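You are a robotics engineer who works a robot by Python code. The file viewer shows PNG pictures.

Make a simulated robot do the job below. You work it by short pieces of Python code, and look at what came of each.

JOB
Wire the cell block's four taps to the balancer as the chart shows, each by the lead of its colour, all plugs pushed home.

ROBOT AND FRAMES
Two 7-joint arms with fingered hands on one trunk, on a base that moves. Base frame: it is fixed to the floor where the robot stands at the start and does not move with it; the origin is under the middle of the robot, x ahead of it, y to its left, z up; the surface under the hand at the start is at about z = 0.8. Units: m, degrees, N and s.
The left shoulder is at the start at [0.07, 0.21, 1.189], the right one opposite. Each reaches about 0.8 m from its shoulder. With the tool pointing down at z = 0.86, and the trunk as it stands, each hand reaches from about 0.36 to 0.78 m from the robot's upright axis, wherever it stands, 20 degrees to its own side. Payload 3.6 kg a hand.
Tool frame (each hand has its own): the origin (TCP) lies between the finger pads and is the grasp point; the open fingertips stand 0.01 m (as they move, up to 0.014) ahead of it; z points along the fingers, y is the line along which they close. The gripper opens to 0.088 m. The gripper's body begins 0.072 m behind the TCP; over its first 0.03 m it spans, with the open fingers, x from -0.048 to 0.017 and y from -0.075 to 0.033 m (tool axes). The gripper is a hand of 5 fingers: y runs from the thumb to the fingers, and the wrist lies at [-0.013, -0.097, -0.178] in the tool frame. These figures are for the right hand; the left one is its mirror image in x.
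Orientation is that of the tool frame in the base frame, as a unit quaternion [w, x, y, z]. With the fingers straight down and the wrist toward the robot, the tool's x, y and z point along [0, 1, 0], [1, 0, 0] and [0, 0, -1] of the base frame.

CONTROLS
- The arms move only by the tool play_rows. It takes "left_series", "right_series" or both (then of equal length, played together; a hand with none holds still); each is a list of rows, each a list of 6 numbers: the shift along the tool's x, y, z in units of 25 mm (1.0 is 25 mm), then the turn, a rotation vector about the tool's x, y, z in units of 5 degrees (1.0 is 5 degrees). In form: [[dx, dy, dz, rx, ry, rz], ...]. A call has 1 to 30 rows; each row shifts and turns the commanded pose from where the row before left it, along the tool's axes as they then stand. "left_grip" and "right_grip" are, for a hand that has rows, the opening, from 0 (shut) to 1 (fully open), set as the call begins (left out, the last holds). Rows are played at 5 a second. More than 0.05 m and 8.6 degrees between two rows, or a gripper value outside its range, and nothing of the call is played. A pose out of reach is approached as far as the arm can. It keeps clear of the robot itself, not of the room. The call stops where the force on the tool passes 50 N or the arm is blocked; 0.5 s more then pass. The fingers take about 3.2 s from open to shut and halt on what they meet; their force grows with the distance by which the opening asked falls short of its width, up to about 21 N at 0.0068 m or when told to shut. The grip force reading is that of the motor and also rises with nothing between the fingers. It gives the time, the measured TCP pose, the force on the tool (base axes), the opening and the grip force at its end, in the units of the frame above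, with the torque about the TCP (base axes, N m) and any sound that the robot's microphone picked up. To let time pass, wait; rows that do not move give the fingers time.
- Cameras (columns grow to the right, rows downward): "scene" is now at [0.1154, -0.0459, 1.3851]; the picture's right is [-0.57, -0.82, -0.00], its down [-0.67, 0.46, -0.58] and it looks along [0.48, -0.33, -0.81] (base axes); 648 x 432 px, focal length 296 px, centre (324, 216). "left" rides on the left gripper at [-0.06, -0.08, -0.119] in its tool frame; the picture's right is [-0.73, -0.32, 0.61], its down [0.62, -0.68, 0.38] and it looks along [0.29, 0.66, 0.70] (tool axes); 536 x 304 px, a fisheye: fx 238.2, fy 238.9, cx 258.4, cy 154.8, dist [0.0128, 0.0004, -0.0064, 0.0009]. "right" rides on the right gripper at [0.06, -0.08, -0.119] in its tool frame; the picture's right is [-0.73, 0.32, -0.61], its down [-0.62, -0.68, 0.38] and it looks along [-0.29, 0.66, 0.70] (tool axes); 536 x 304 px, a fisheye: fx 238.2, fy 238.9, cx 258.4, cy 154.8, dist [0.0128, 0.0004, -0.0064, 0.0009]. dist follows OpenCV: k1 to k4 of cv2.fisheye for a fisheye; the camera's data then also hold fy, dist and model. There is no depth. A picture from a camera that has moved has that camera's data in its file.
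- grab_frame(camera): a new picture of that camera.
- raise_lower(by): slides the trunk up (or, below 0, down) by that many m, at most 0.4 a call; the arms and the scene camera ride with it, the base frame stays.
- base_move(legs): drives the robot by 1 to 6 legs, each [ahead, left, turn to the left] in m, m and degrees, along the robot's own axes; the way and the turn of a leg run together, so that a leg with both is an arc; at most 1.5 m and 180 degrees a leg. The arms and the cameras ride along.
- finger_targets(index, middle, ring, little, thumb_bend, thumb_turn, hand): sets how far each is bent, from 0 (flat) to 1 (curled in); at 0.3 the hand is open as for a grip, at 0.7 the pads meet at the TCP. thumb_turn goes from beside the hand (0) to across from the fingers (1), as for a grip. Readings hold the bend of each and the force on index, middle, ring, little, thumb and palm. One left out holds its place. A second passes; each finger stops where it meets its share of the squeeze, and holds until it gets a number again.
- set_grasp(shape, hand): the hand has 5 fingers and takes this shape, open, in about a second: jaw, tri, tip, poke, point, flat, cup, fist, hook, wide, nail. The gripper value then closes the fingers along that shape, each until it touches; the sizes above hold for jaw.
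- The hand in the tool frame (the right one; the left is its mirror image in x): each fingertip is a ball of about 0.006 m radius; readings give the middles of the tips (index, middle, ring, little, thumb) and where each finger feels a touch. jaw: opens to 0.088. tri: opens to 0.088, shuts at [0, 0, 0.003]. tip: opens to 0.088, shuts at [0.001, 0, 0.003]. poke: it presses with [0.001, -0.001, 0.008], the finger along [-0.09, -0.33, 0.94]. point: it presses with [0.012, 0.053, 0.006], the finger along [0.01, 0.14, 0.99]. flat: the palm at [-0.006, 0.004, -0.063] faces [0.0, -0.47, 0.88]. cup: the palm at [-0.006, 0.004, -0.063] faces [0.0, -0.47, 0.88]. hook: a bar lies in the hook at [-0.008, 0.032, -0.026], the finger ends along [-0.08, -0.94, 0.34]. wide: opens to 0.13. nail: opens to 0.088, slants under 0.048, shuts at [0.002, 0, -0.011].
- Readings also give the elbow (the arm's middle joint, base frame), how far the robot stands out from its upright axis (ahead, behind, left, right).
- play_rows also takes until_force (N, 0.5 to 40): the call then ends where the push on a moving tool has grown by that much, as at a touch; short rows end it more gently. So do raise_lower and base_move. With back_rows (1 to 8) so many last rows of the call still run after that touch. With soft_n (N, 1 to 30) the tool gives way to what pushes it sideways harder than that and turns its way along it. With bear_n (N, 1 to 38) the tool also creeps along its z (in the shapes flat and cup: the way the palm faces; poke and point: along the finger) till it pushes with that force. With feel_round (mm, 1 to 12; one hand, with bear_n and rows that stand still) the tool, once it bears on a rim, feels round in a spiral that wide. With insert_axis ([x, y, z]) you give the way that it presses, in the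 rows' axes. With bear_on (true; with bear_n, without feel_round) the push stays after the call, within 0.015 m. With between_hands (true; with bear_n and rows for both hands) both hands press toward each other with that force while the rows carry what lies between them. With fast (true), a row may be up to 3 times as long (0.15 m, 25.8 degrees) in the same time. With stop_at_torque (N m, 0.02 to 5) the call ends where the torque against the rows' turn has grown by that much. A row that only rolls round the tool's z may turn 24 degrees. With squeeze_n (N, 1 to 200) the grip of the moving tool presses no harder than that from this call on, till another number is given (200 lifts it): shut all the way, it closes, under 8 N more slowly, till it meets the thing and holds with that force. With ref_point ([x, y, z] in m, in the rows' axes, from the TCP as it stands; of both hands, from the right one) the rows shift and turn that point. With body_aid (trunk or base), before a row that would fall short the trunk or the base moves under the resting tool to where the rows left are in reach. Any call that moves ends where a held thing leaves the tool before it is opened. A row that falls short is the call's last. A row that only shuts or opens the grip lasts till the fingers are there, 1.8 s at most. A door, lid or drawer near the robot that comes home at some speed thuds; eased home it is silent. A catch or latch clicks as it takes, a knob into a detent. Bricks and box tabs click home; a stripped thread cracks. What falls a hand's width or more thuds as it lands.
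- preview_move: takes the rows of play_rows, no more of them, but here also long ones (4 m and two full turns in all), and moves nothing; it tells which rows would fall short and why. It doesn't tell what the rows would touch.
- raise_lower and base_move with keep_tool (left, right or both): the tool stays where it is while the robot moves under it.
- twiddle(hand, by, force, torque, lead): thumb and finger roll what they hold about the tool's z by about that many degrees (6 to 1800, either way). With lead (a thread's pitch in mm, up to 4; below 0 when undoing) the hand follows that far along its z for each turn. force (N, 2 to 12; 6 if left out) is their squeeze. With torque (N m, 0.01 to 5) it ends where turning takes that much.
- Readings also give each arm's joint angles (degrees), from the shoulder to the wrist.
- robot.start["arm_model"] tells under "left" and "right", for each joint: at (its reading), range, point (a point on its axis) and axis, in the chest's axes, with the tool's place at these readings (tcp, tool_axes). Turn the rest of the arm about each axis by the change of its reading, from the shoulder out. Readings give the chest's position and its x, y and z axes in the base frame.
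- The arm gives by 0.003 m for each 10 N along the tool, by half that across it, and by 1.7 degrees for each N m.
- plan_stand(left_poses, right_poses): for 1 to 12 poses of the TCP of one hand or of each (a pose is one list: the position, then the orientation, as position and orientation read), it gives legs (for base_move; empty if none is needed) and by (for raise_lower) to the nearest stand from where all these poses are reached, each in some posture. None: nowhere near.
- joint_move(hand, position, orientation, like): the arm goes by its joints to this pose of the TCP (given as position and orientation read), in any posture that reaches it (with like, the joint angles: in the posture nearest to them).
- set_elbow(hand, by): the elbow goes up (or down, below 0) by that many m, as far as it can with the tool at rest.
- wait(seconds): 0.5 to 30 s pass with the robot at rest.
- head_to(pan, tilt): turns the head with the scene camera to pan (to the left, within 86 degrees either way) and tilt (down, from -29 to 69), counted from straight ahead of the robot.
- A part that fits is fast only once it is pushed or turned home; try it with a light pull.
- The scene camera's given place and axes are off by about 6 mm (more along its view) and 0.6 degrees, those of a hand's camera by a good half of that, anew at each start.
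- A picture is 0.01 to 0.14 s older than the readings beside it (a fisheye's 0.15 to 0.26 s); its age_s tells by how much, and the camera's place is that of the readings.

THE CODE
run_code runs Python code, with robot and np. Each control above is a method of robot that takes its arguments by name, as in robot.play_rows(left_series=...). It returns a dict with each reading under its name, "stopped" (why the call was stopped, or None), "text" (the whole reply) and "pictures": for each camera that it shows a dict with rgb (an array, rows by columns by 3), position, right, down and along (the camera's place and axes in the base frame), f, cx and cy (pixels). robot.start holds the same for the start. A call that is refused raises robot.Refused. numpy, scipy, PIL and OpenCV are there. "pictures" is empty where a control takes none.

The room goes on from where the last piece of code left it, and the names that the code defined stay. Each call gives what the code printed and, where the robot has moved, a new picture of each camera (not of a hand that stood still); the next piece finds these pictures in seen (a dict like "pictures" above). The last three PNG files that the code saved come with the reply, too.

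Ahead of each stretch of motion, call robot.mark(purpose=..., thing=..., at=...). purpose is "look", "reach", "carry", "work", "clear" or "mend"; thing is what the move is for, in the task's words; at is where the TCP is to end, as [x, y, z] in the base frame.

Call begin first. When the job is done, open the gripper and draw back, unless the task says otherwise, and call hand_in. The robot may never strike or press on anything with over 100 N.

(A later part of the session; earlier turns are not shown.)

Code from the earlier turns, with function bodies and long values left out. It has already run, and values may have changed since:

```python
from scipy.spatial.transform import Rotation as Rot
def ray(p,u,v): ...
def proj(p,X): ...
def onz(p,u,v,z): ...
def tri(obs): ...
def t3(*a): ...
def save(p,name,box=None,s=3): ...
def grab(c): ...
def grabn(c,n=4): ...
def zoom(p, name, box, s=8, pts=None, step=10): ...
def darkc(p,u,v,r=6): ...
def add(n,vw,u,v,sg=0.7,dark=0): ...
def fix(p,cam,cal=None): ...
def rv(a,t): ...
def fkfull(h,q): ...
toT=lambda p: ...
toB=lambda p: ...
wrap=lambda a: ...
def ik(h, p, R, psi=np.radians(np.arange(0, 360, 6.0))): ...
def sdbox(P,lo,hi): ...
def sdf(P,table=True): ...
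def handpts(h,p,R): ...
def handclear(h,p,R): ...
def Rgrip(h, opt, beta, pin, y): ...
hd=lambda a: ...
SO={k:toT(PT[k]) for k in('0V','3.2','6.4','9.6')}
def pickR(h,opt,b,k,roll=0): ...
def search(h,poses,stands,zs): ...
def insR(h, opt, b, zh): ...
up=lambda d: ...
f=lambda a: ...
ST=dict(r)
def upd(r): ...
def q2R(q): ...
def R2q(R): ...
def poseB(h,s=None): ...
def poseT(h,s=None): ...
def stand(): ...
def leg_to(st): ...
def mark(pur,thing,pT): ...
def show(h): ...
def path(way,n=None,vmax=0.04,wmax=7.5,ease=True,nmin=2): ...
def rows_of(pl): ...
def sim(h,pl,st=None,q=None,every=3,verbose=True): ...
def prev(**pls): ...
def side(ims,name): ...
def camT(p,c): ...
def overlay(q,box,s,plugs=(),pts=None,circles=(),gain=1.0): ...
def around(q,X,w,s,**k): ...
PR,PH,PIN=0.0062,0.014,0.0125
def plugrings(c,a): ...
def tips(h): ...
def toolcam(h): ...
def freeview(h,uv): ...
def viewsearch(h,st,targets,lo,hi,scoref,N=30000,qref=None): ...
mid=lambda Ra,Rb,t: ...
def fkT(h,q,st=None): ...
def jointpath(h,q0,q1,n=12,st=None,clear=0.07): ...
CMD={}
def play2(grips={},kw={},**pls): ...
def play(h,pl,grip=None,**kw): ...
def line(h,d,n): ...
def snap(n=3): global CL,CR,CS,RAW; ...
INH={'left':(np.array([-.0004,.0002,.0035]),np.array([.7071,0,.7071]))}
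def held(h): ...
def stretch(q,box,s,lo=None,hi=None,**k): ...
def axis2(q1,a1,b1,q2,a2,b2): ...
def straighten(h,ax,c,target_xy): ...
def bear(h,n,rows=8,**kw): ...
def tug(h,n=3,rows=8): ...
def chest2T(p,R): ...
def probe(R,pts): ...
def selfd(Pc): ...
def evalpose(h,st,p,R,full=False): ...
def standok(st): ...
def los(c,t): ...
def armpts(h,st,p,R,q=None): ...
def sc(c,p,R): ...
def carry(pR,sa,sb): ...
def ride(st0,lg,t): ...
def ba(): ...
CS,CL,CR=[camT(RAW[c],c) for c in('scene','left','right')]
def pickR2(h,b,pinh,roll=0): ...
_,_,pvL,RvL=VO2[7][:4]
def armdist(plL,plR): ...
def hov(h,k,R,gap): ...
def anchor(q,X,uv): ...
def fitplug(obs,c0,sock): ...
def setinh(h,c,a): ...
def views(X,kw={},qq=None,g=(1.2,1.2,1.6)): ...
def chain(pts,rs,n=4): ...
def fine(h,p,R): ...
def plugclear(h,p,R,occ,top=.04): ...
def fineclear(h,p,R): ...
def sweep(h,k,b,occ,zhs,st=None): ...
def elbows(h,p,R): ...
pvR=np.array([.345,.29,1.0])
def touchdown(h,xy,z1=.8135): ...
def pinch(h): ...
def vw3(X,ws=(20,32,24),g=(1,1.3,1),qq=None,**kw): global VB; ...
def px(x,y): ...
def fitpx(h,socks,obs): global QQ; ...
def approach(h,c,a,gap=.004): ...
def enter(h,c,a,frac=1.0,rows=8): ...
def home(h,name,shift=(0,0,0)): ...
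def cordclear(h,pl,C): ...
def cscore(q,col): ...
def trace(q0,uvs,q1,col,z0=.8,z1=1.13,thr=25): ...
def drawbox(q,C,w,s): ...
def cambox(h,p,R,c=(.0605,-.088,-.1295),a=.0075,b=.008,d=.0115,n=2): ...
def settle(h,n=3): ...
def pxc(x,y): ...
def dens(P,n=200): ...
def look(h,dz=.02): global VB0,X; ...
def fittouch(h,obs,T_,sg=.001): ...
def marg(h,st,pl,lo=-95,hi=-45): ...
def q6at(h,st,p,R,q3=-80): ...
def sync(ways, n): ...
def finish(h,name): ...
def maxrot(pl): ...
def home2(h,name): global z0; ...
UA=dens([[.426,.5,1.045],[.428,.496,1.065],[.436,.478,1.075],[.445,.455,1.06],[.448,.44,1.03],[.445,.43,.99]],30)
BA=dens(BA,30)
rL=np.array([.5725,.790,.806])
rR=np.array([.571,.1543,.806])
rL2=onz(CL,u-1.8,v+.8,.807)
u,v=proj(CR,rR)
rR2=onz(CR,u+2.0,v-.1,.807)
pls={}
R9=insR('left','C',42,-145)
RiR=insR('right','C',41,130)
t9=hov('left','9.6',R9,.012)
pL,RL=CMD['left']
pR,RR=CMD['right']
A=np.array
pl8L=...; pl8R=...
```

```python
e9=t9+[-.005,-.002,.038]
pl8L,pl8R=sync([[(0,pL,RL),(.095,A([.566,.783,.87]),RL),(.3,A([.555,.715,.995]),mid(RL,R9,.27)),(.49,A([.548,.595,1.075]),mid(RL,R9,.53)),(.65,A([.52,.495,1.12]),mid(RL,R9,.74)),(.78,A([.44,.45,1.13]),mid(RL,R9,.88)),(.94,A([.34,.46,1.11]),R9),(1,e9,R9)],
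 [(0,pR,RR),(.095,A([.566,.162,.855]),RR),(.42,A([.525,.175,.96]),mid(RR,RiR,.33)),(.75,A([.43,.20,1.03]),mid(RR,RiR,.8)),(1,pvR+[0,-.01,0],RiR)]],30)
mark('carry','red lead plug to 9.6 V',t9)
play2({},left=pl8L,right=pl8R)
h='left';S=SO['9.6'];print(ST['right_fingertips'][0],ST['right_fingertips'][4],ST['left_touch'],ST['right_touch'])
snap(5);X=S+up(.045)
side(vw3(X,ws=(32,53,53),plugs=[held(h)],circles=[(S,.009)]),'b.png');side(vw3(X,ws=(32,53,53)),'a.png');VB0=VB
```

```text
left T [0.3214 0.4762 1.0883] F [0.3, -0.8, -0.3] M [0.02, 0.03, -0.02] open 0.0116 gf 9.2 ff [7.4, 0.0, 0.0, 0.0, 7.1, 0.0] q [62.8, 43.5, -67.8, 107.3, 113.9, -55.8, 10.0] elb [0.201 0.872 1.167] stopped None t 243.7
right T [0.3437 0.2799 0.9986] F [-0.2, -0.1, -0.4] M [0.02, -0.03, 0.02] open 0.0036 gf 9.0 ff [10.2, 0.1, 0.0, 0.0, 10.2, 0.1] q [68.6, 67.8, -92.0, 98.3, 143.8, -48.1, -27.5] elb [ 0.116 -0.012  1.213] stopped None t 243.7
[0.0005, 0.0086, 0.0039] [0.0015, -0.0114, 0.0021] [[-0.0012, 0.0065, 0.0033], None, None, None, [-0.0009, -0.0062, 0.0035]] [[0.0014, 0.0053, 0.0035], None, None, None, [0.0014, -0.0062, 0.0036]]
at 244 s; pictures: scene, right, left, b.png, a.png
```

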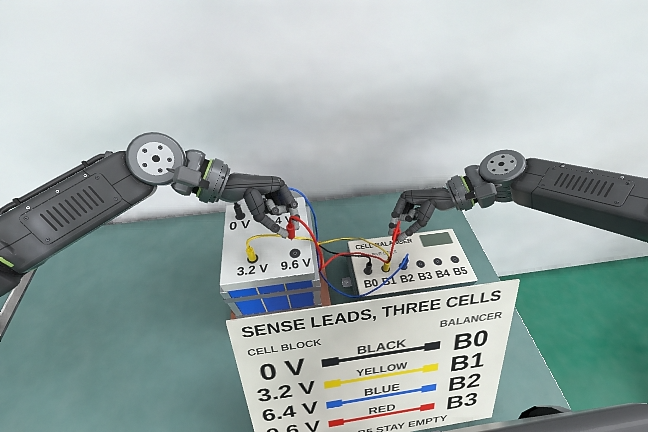

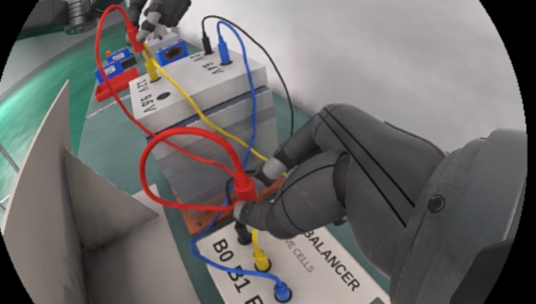

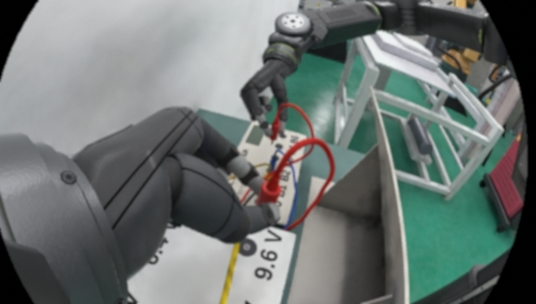

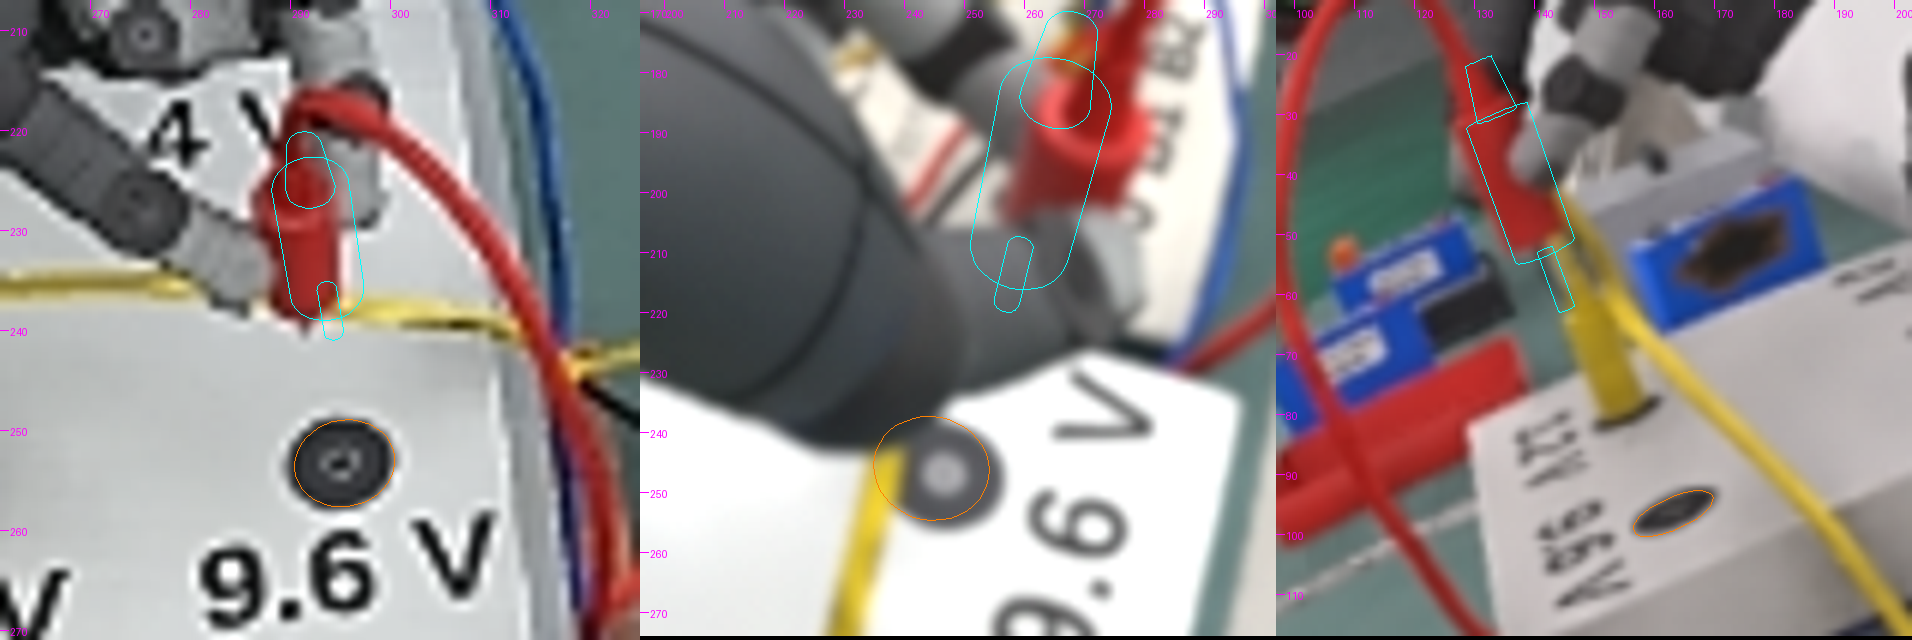

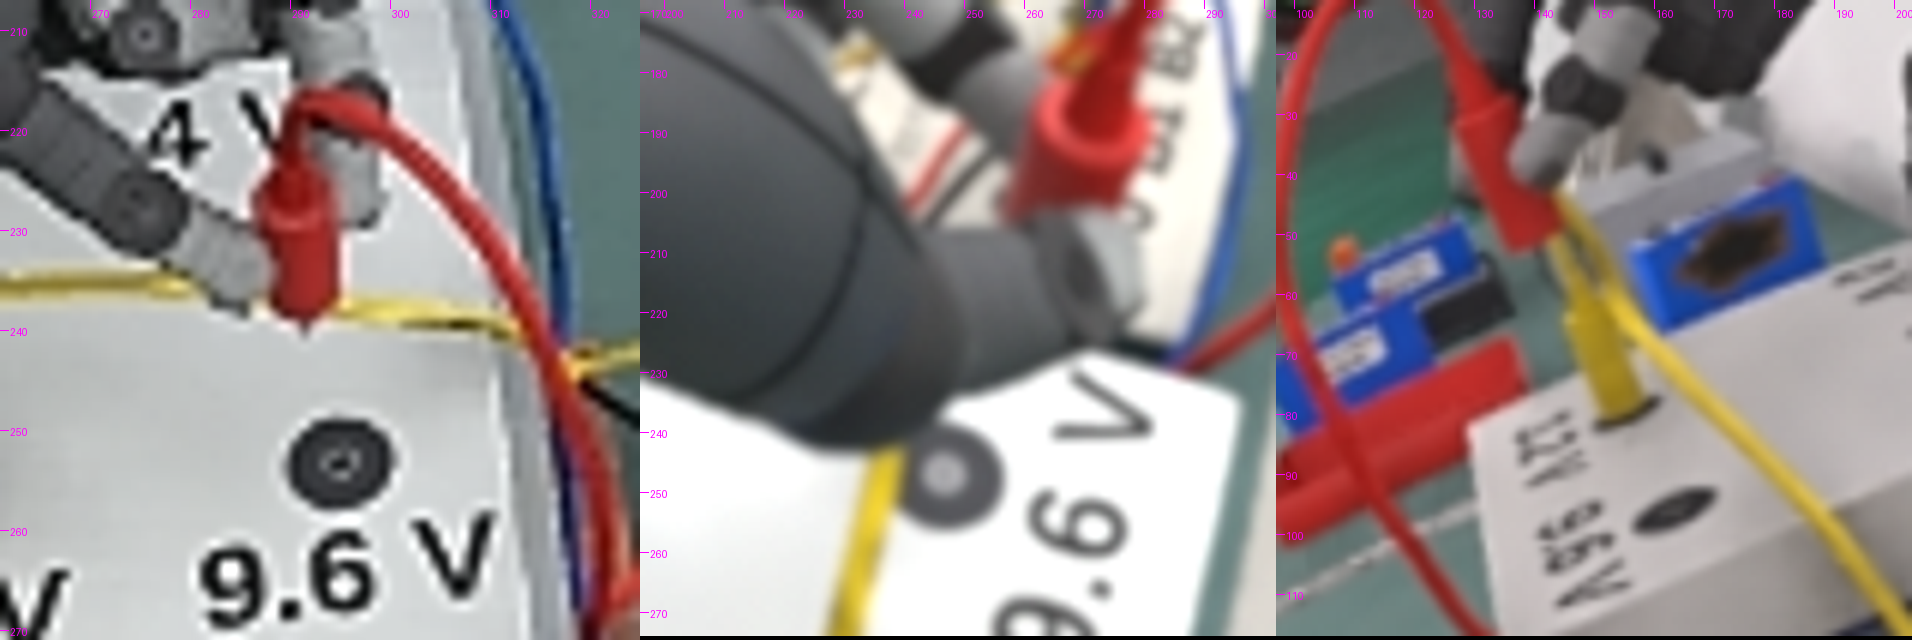

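```python
print(ST['left_fingertips'],ST['left_bend'],ST['right_bend'])
CMD[h]=(poseT(h)[0],CMD[h][1])
c,a=fitpx(h,[(340,463),(944,474),(1674,513)],[(-PH,295,198,.3),(PH,305,290,.3),(PH+PIN,306,330,.4),(-PH,1093,122,.6),(None,1065,205,.6),(-PH,1485,108,.3),(PH,1538,242,.3),(None,1450,30,.6)])
side(vw3(X,ws=(32,53,53),qq=QQ,plugs=[(c,a)],pts=tips(h)[[0,4]]),'b.png')
print(Rot.from_matrix(poseT(h)[1]@CMD[h][1].T).as_rotvec(degrees=True))
side([around(CL,held('left')[0],40,10,pts=tips('left')[[0,4]]),around(CR,held('left')[0],20,20,pts=tips('left')[[0,4]])],'c.png')
```

```text
[[-0.0018, 0.0088, 0.0027], [0.0076, -0.0018, -0.0505], [0.0209, -0.0041, -0.0548], [0.0312, -0.004, -0.0598], [0.0003, -0.0108, 0.0022]] [0.67, 1.0, 1.0, 1.0, 0.64, 1.0] [0.64, 1.0, 1.0, 1.0, 0.66, 1.0]
res [-0.1  0.5 -0.4 -0.1  0.4 -0.1 -0.6  0.5 -0.8 -1.1 -0.6 -0.3  0.1  0.3  0.   0.  -0.1]
centre-sock mm [-6.6  0.2 78.2] axis [ 0.043  0.041 -0.998] tilt 3.4 tip-sock mm [-5.5  1.3 51.7] sd [0.4 0.5]
(array([ 0.0022, -0.0001,  0.005 ]), array([ 0.7808, -0.0088,  0.6247]))
[-0.1581 -0.3071  0.0335]
at 244 s; pictures: b.png, c.png
```

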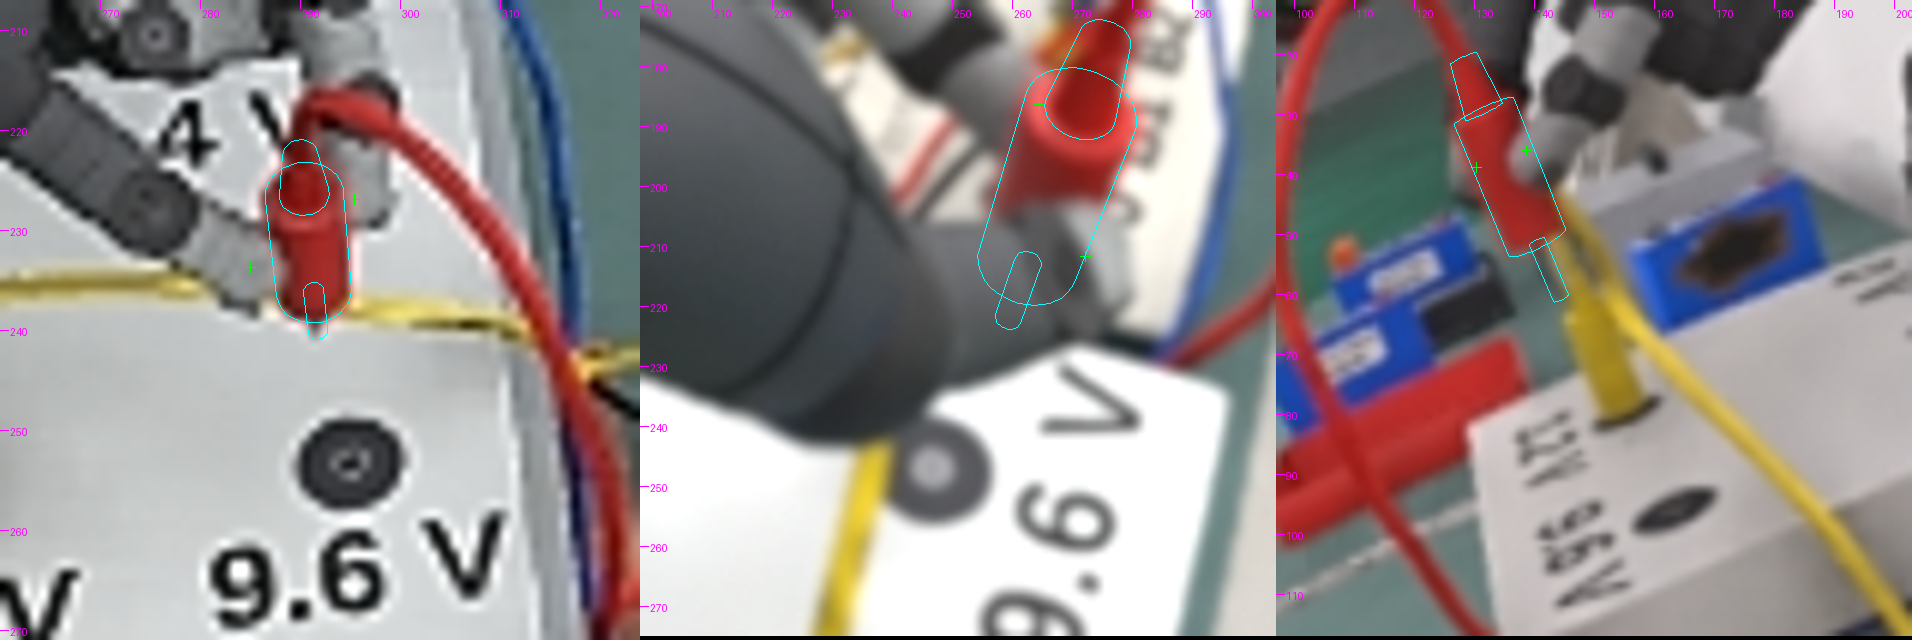

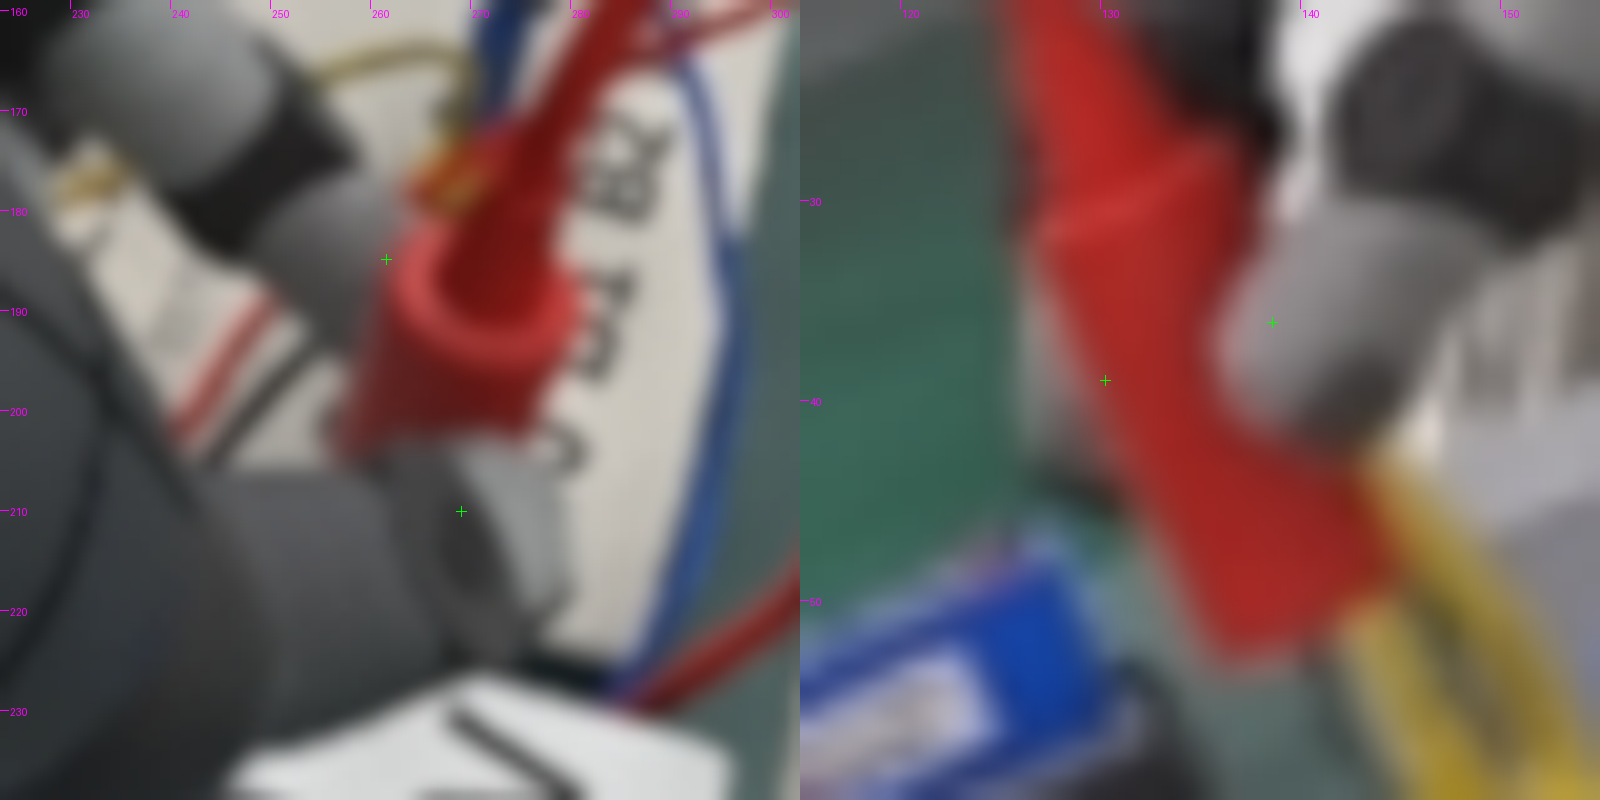

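```python
p,R=CMD[h]
_,R1=straighten(h,a,c,S);R1=mid(R,R1,.8)
p1=hov(h,'9.6',R1,.005)
pl=path([(p,R),(p1+[-.005,0,.016],R1),(p1,R1)],n=7)
sim(h,pl,every=7);print(plugclear(h,p1-up(.018),R1,['0V','3.2','6.4']),fineclear(h,p1-up(.018),R1))
play(h,pl);print(ST[h+'_touch']);look(h)
```

```text
0 [0.321 0.476 1.088] [ 62.  42. -67. 107. 113. -57.  11.] elb [0.2  0.89 1.16] arm 0.155 self 0.129 hand 0.066 jm 24 dq 1
7 [0.328 0.476 1.042] [ 57.  41. -68. 101. 115. -55.   2.] elb [0.19 0.88 1.14] arm 0.111 self 0.125 hand 0.017 jm 26 dq 1
0.009439303000186567 0.00476490113318407
left T [0.3277 0.4755 1.0394] F [-0.5, 0.2, 0.4] M [0.0, -0.01, -0.01] open 0.0116 gf 9.3 ff [7.3, 0.1, 0.0, 0.1, 7.1, 0.0] q [56.6, 41.2, -68.0, 101.3, 114.8, -55.1, 2.3] elb [0.197 0.861 1.138] stopped None t 245.4
[[-0.0009, 0.0055, 0.0033], None, None, None, [-0.0013, -0.0062, 0.0027]]
[-0.0018, 0.0088, 0.0027] [0.0003, -0.0108, 0.0022]
at 245 s; pictures: scene, left, b.png, a.png
```

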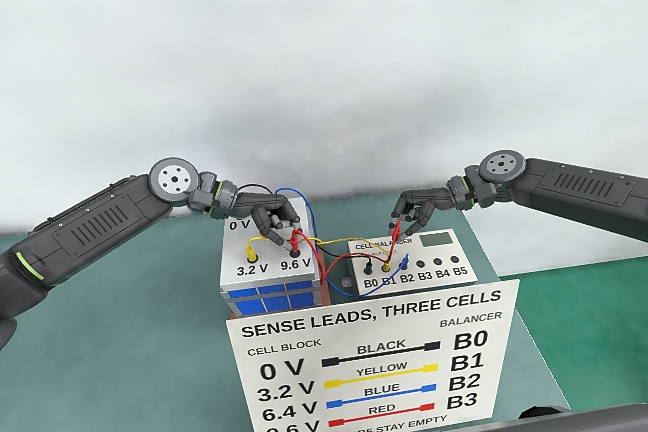

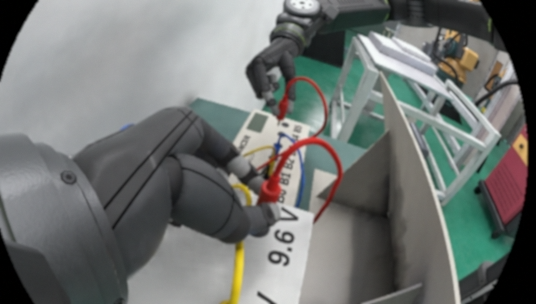

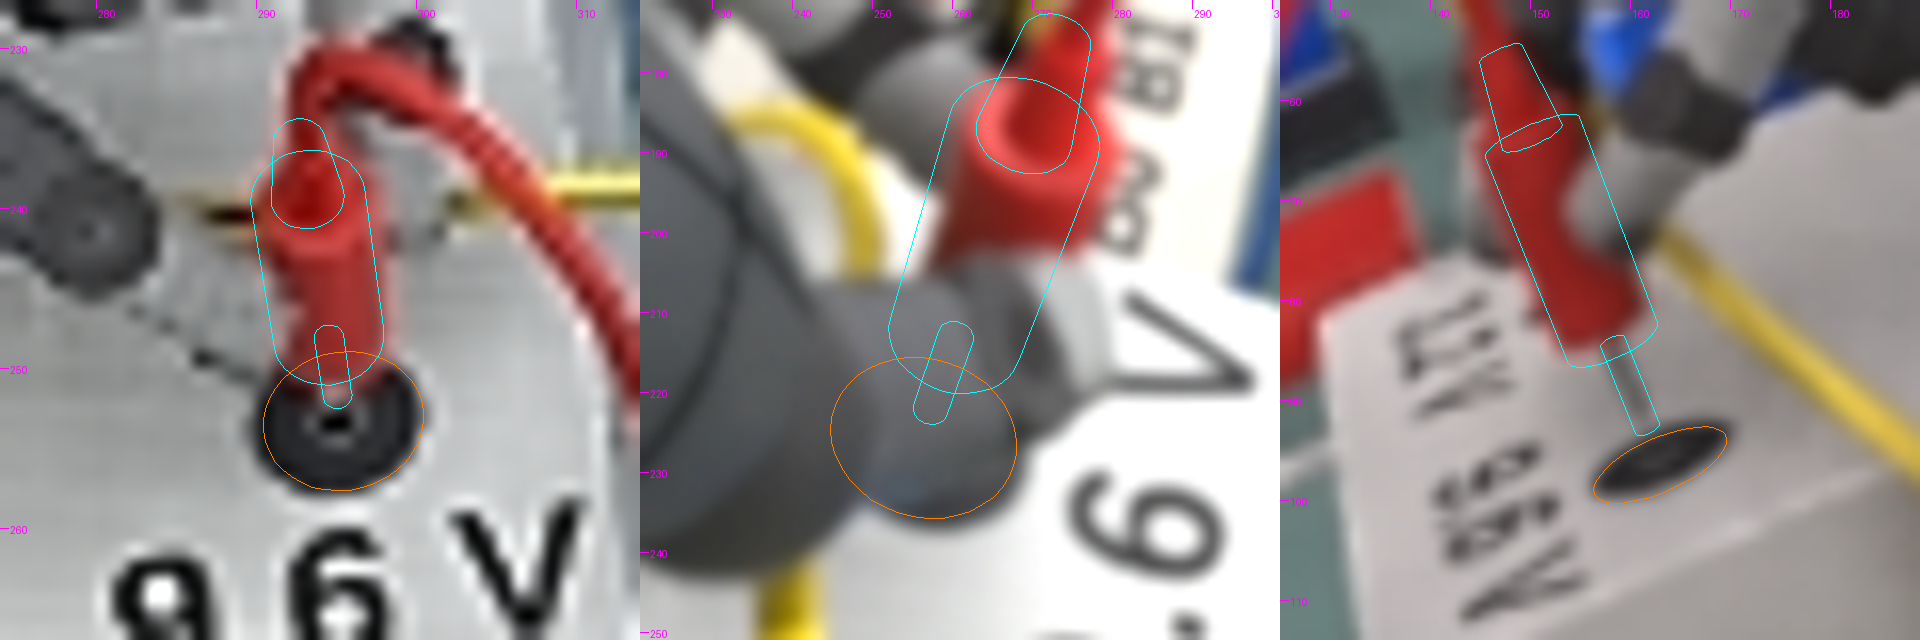

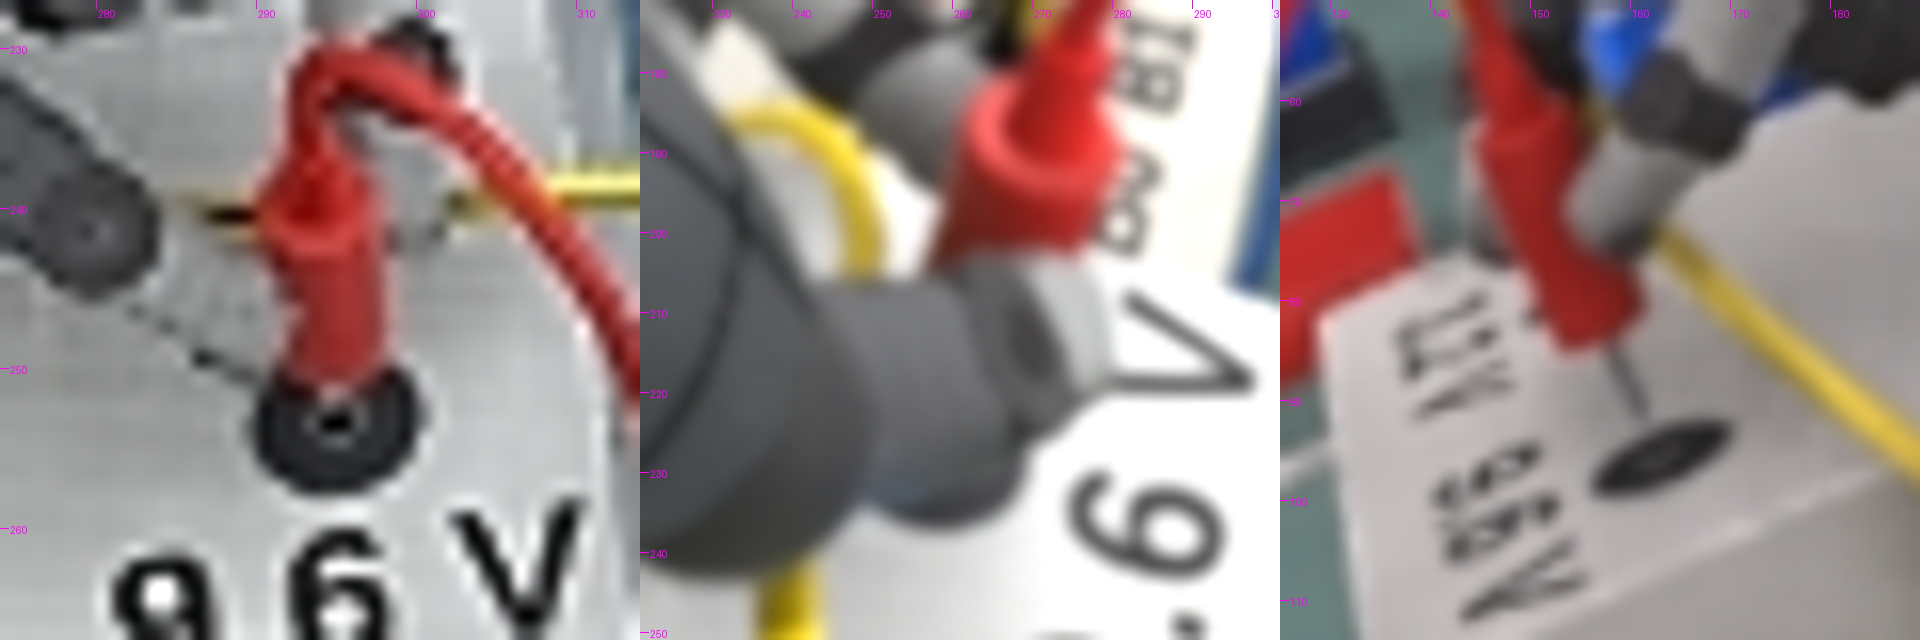

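```python
c,a=fitpx(h,[(336,424),(933,449),(1661,459)],[(-PH,317,208,.3),(PH,336,346,.3),(None,340,400,.4),(-PH,1040,140,.6),(None,1008,250,.6),(-PH,1522,125,.3),(PH,1603,333,.3),(PH+PIN,1644,416,.3)])
mark('work','red plug into 9.6 V',CMD[h][0]-up(.008))
enter(h,c,a,.7);print(ST[h+'_touch'])
```

```text
res [-0.4  0.7 -0.4  0.6  0.2  1.7  1.1  0.1  0.9 -0.6  1.5 -0.3 -1.  -0.5 -0.  -0.1  0.1]
centre-sock mm [-0.7 -1.5 32.7] axis [ 0.014  0.015 -1.   ] tilt 1.2 tip-sock mm [-0.3 -1.1  6.2] sd [0.3 0.5]
(array([0.0004, 0.0007, 0.0053]), array([ 0.7858, -0.0111,  0.6184]))
left T [0.3283 0.4773 1.0336] F [0.3, -0.1, 1.4] M [0.01, -0.03, 0.03] open 0.0118 gf 8.9 ff [7.4, 0.0, 0.1, 0.0, 7.1, 0.0] q [55.2, 41.0, -67.5, 100.0, 116.0, -55.3, 0.3] elb [0.193 0.86  1.132] stopped None t 247.6
pred centre [-0.6 -0.3 24.8]
[-0.0018, 0.0088, 0.0027] [-0.0009, -0.0104, 0.0023]
[[-0.0015, 0.0053, 0.0021], None, None, None, [-0.0009, -0.0064, 0.0027]]
at 248 s; pictures: scene, left, b.png, a.png
```

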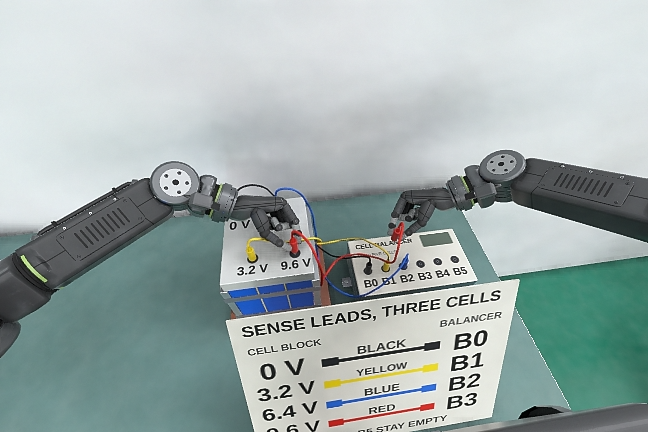

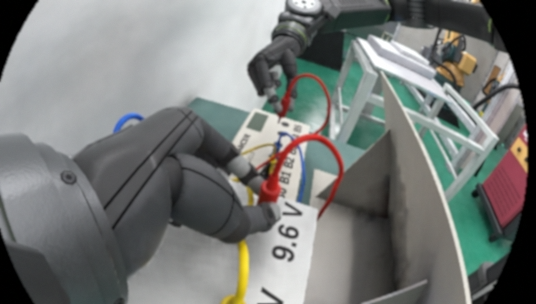

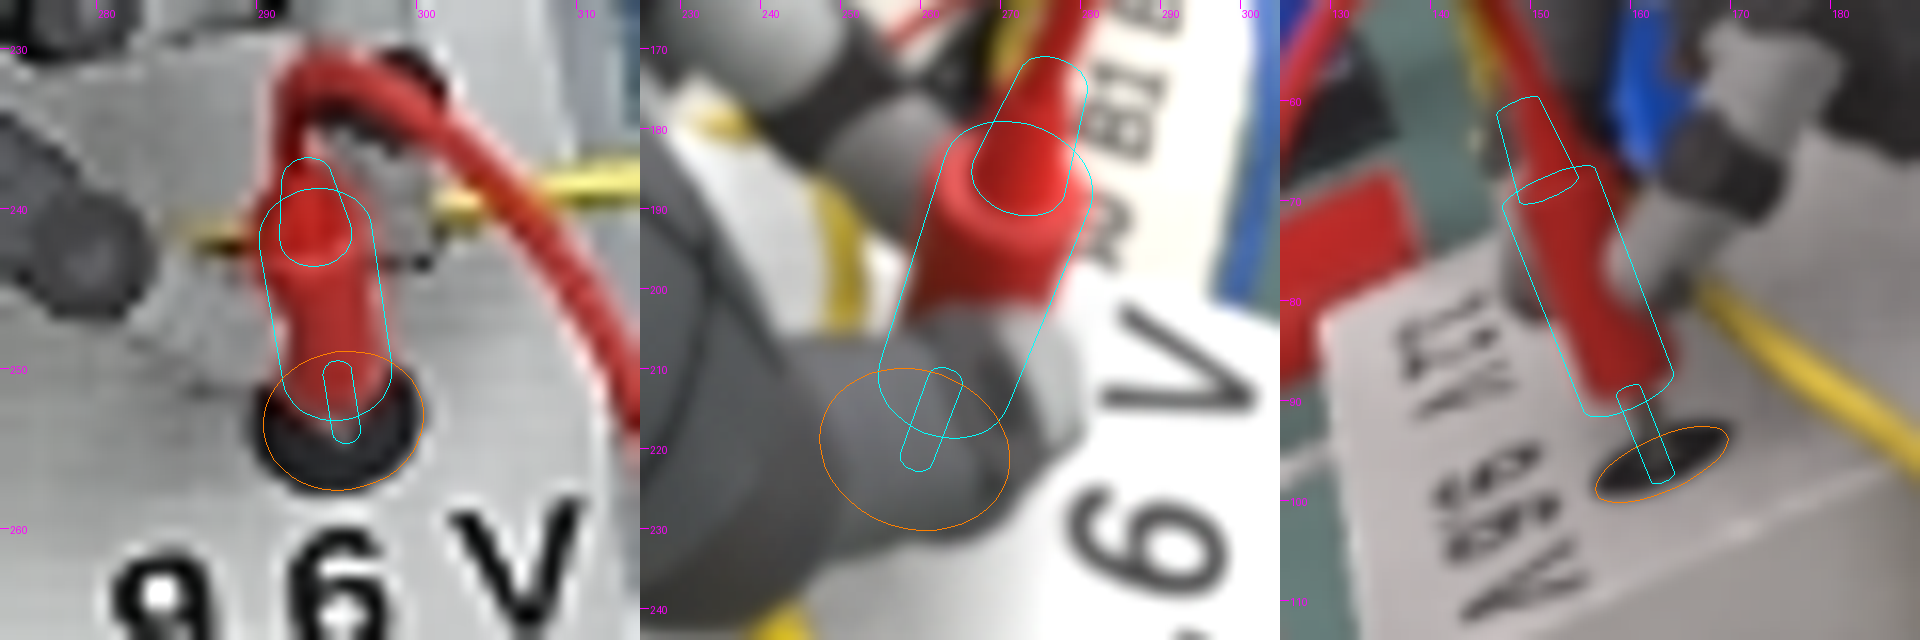

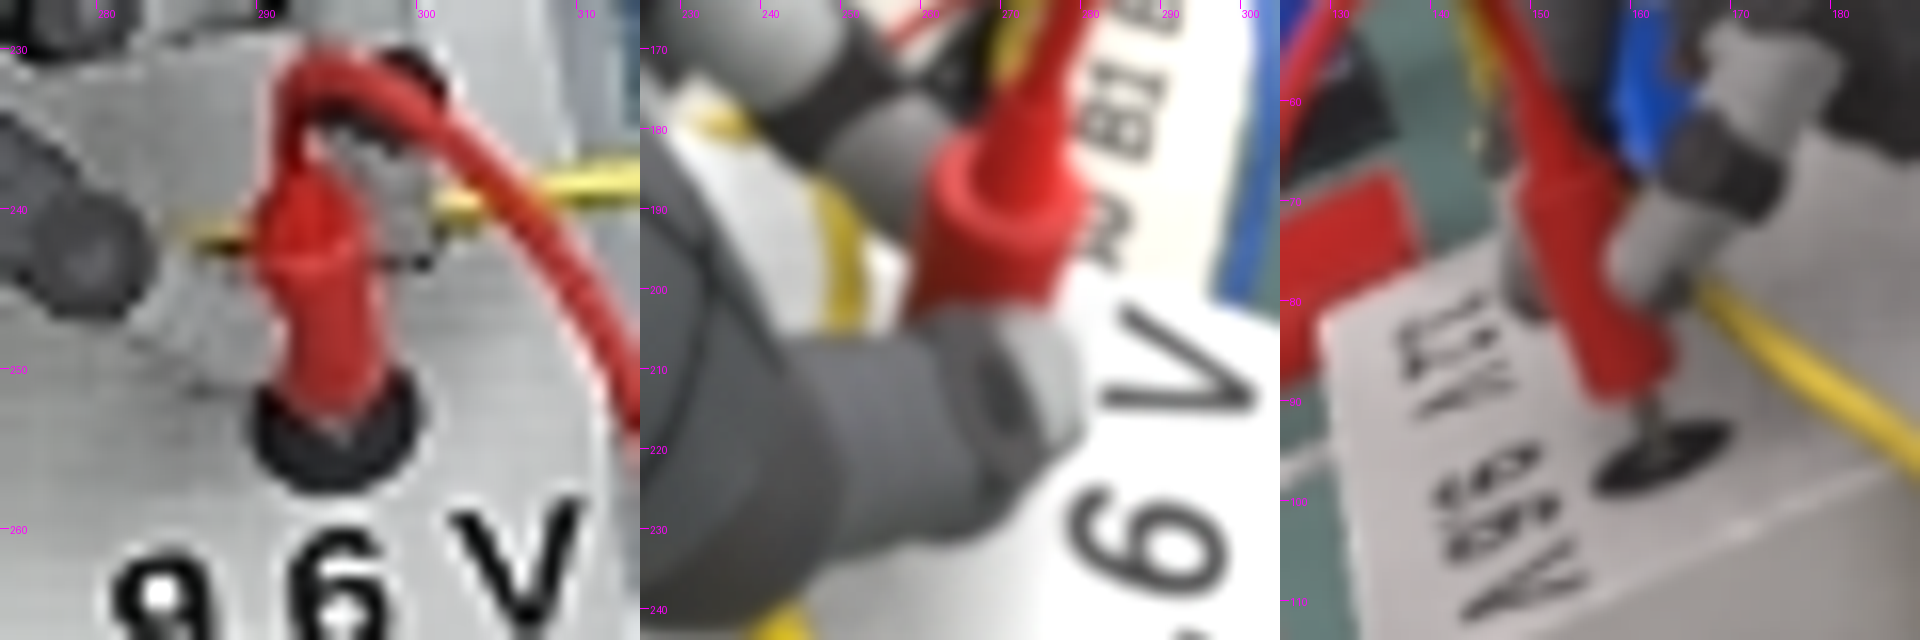

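```python
print(home2(h,'red plug in 9.6 V'));look(h);show('right')
```

```text
left T [0.329  0.4774 1.0299] F [-0.5, -0.5, 3.2] M [0.06, 0.01, 0.03] open 0.0088 gf 20.8 ff [17.8, 0.0, 0.0, 0.0, 18.1, 0.1] q [54.8, 40.9, -67.5, 99.7, 115.9, -55.2, -0.3] elb [0.191 0.861 1.133] stopped None t 249.1
sank 0.0037000000000000366 [[-0.002, 0.0058, 0.0027], None, None, None, [-0.0009, -0.0076, 0.0036]]
left T [0.3301 0.4783 1.02  ] F [1.1, 1.8, 13.8] M [0.0, 0.04, 0.0] open 0.0088 gf 21.4 ff [19.0, 0.1, 0.0, 0.0, 19.8, 0.0] q [53.6, 40.4, -67.4, 98.3, 115.9, -55.2, -2.0] elb [0.193 0.86  1.127] stopped None t 251.7
['heard: snap']
sank 0.0136
left T [0.3295 0.4766 1.0244] F [0.6, 1.6, -3.3] M [0.02, 0.04, -0.01] open 0.0059 gf 21.0 ff [17.5, 0.0, 0.1, 0.0, 18.2, 0.0] q [54.0, 40.7, -67.2, 99.4, 115.4, -55.3, -0.5] elb [0.193 0.86  1.132] stopped None t 253.5
net 0.0092
True
[-0.0014, 0.0081, 0.002] [0.0009, -0.0086, 0.0015]
right T [0.3437 0.2803 0.9991] F [0.9, 0.0, 0.5] M [0.01, 0.03, 0.0] open 0.002 gf 9.4 ff [10.6, 0.1, 0.0, 0.0, 10.5, 0.0] q [68.7, 67.9, -92.0, 98.5, 143.8, -48.1, -27.4] elb [ 0.113 -0.016  1.214] stopped None t 253.5
at 254 s; pictures: scene, left, b.png, a.png
```

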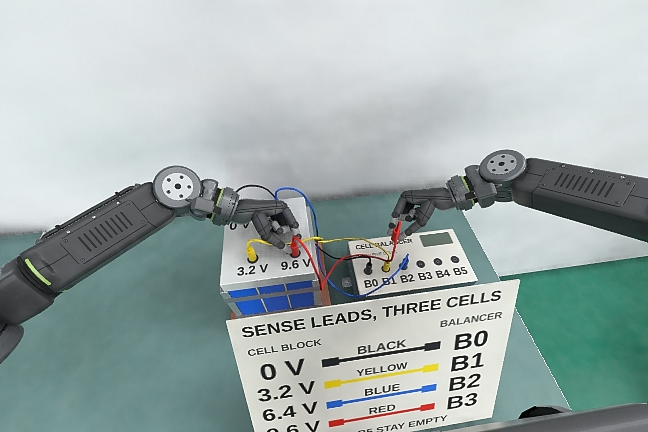

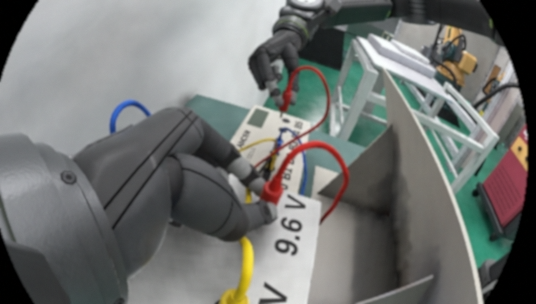

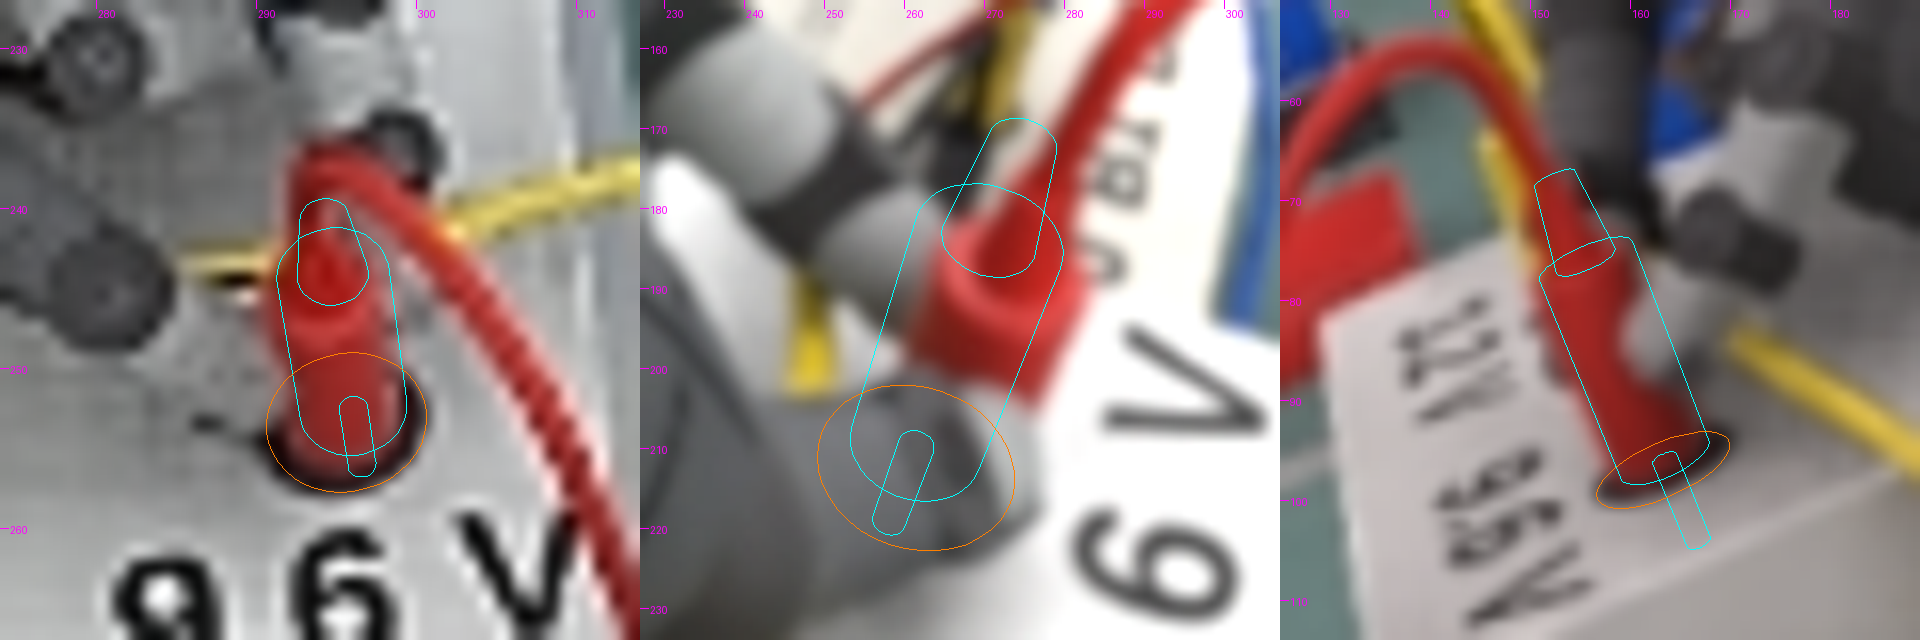

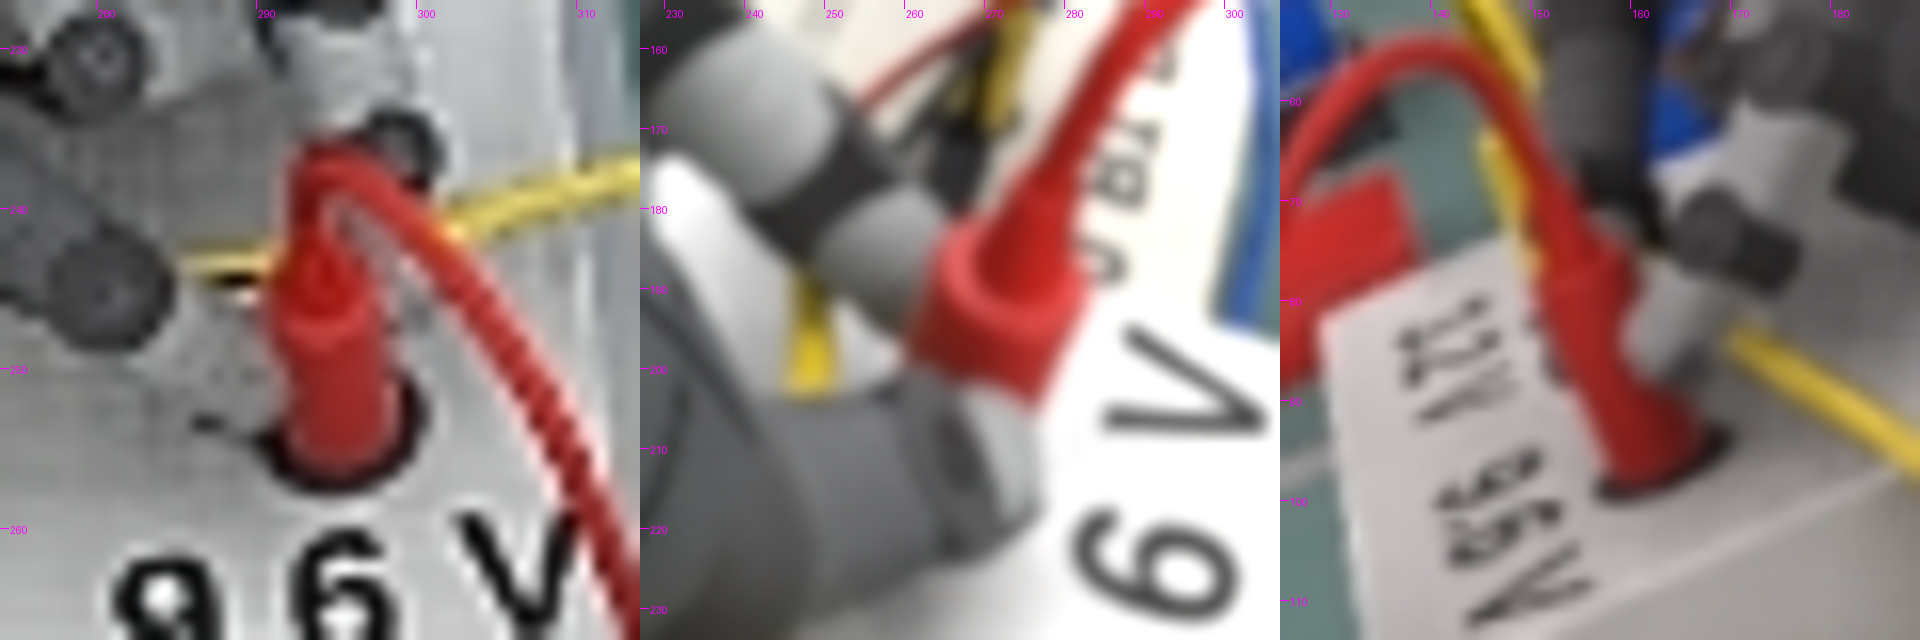

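```python
pL,RL=CMD['left'];fwL=hd(np.degrees(np.arctan2(RL[1,2],RL[0,2])))
def seeL(p,R,Xw):
    p0,R0=poseT('left');Xl=p0+R0@(R.T@(Xw-p));cam=p+R@np.array([-.06,-.08,-.119])
    return proj(CL,Xl).round(0),round(float(np.linalg.norm(cam-Xw)),3),cam.round(3)
for t in (0,.2,.35,.5,1):
    for p in ([.35,.47,1.11],[.35,.42,1.11],[.35,.39,1.10]):
        print(t,p,seeL(A(p),mid(RL,RvL,t),SO['B3']+up(.01)),round(fineclear('left',A(p),mid(RL,RvL,t)),3),evalpose('left',stand(),A(p),mid(RL,RvL,t))[0].round(3))
```

```text
0 [0.35, 0.47, 1.11] (array([279., 172.]), 0.501, array([0.349, 0.568, 1.23 ])) 0.091 0.089
0 [0.35, 0.42, 1.11] (array([274., 189.]), 0.466, array([0.349, 0.518, 1.23 ])) 0.091 0.101
0 [0.35, 0.39, 1.1] (array([272., 197.]), 0.439, array([0.349, 0.488, 1.22 ])) 0.084 0.109
0.2 [0.35, 0.47, 1.11] (array([302., 168.]), 0.498, array([0.324, 0.563, 1.232])) 0.094 0.112
0.2 [0.35, 0.42, 1.11] (array([299., 185.]), 0.464, array([0.324, 0.513, 1.232])) 0.094 0.123
0.2 [0.35, 0.39, 1.1] (array([297., 194.]), 0.437, array([0.324, 0.483, 1.222])) 0.092 0.129
0.35 [0.35, 0.47, 1.11] (array([319., 162.]), 0.495, array([0.305, 0.559, 1.229])) 0.093 0.104
0.35 [0.35, 0.42, 1.11] (array([317., 180.]), 0.46, array([0.305, 0.509, 1.229])) 0.093 0.112
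0.35 [0.35, 0.39, 1.1] (array([316., 189.]), 0.433, array([0.305, 0.479, 1.219])) 0.091 0.12
0.5 [0.35, 0.47, 1.11] (array([334., 153.]), 0.49, array([0.286, 0.555, 1.223])) 0.092 0.089
0.5 [0.35, 0.42, 1.11] (array([335., 172.]), 0.455, array([0.286, 0.505, 1.223])) 0.092 0.098
0.5 [0.35, 0.39, 1.1] (array([334., 181.]), 0.428, array([0.286, 0.475, 1.213])) 0.09 0.106
1 [0.35, 0.47, 1.11] (array([375., 110.]), 0.465, array([0.237, 0.548, 1.183])) 0.091 0.042
1 [0.35, 0.42, 1.11] (array([383., 128.]), 0.429, array([0.237, 0.498, 1.183])) 0.091 0.053
1 [0.35, 0.39, 1.1] (array([384., 137.]), 0.402, array([0.237, 0.468, 1.173])) 0.088 0.063
at 254 s; pictures: none, as the robot has not moved
```

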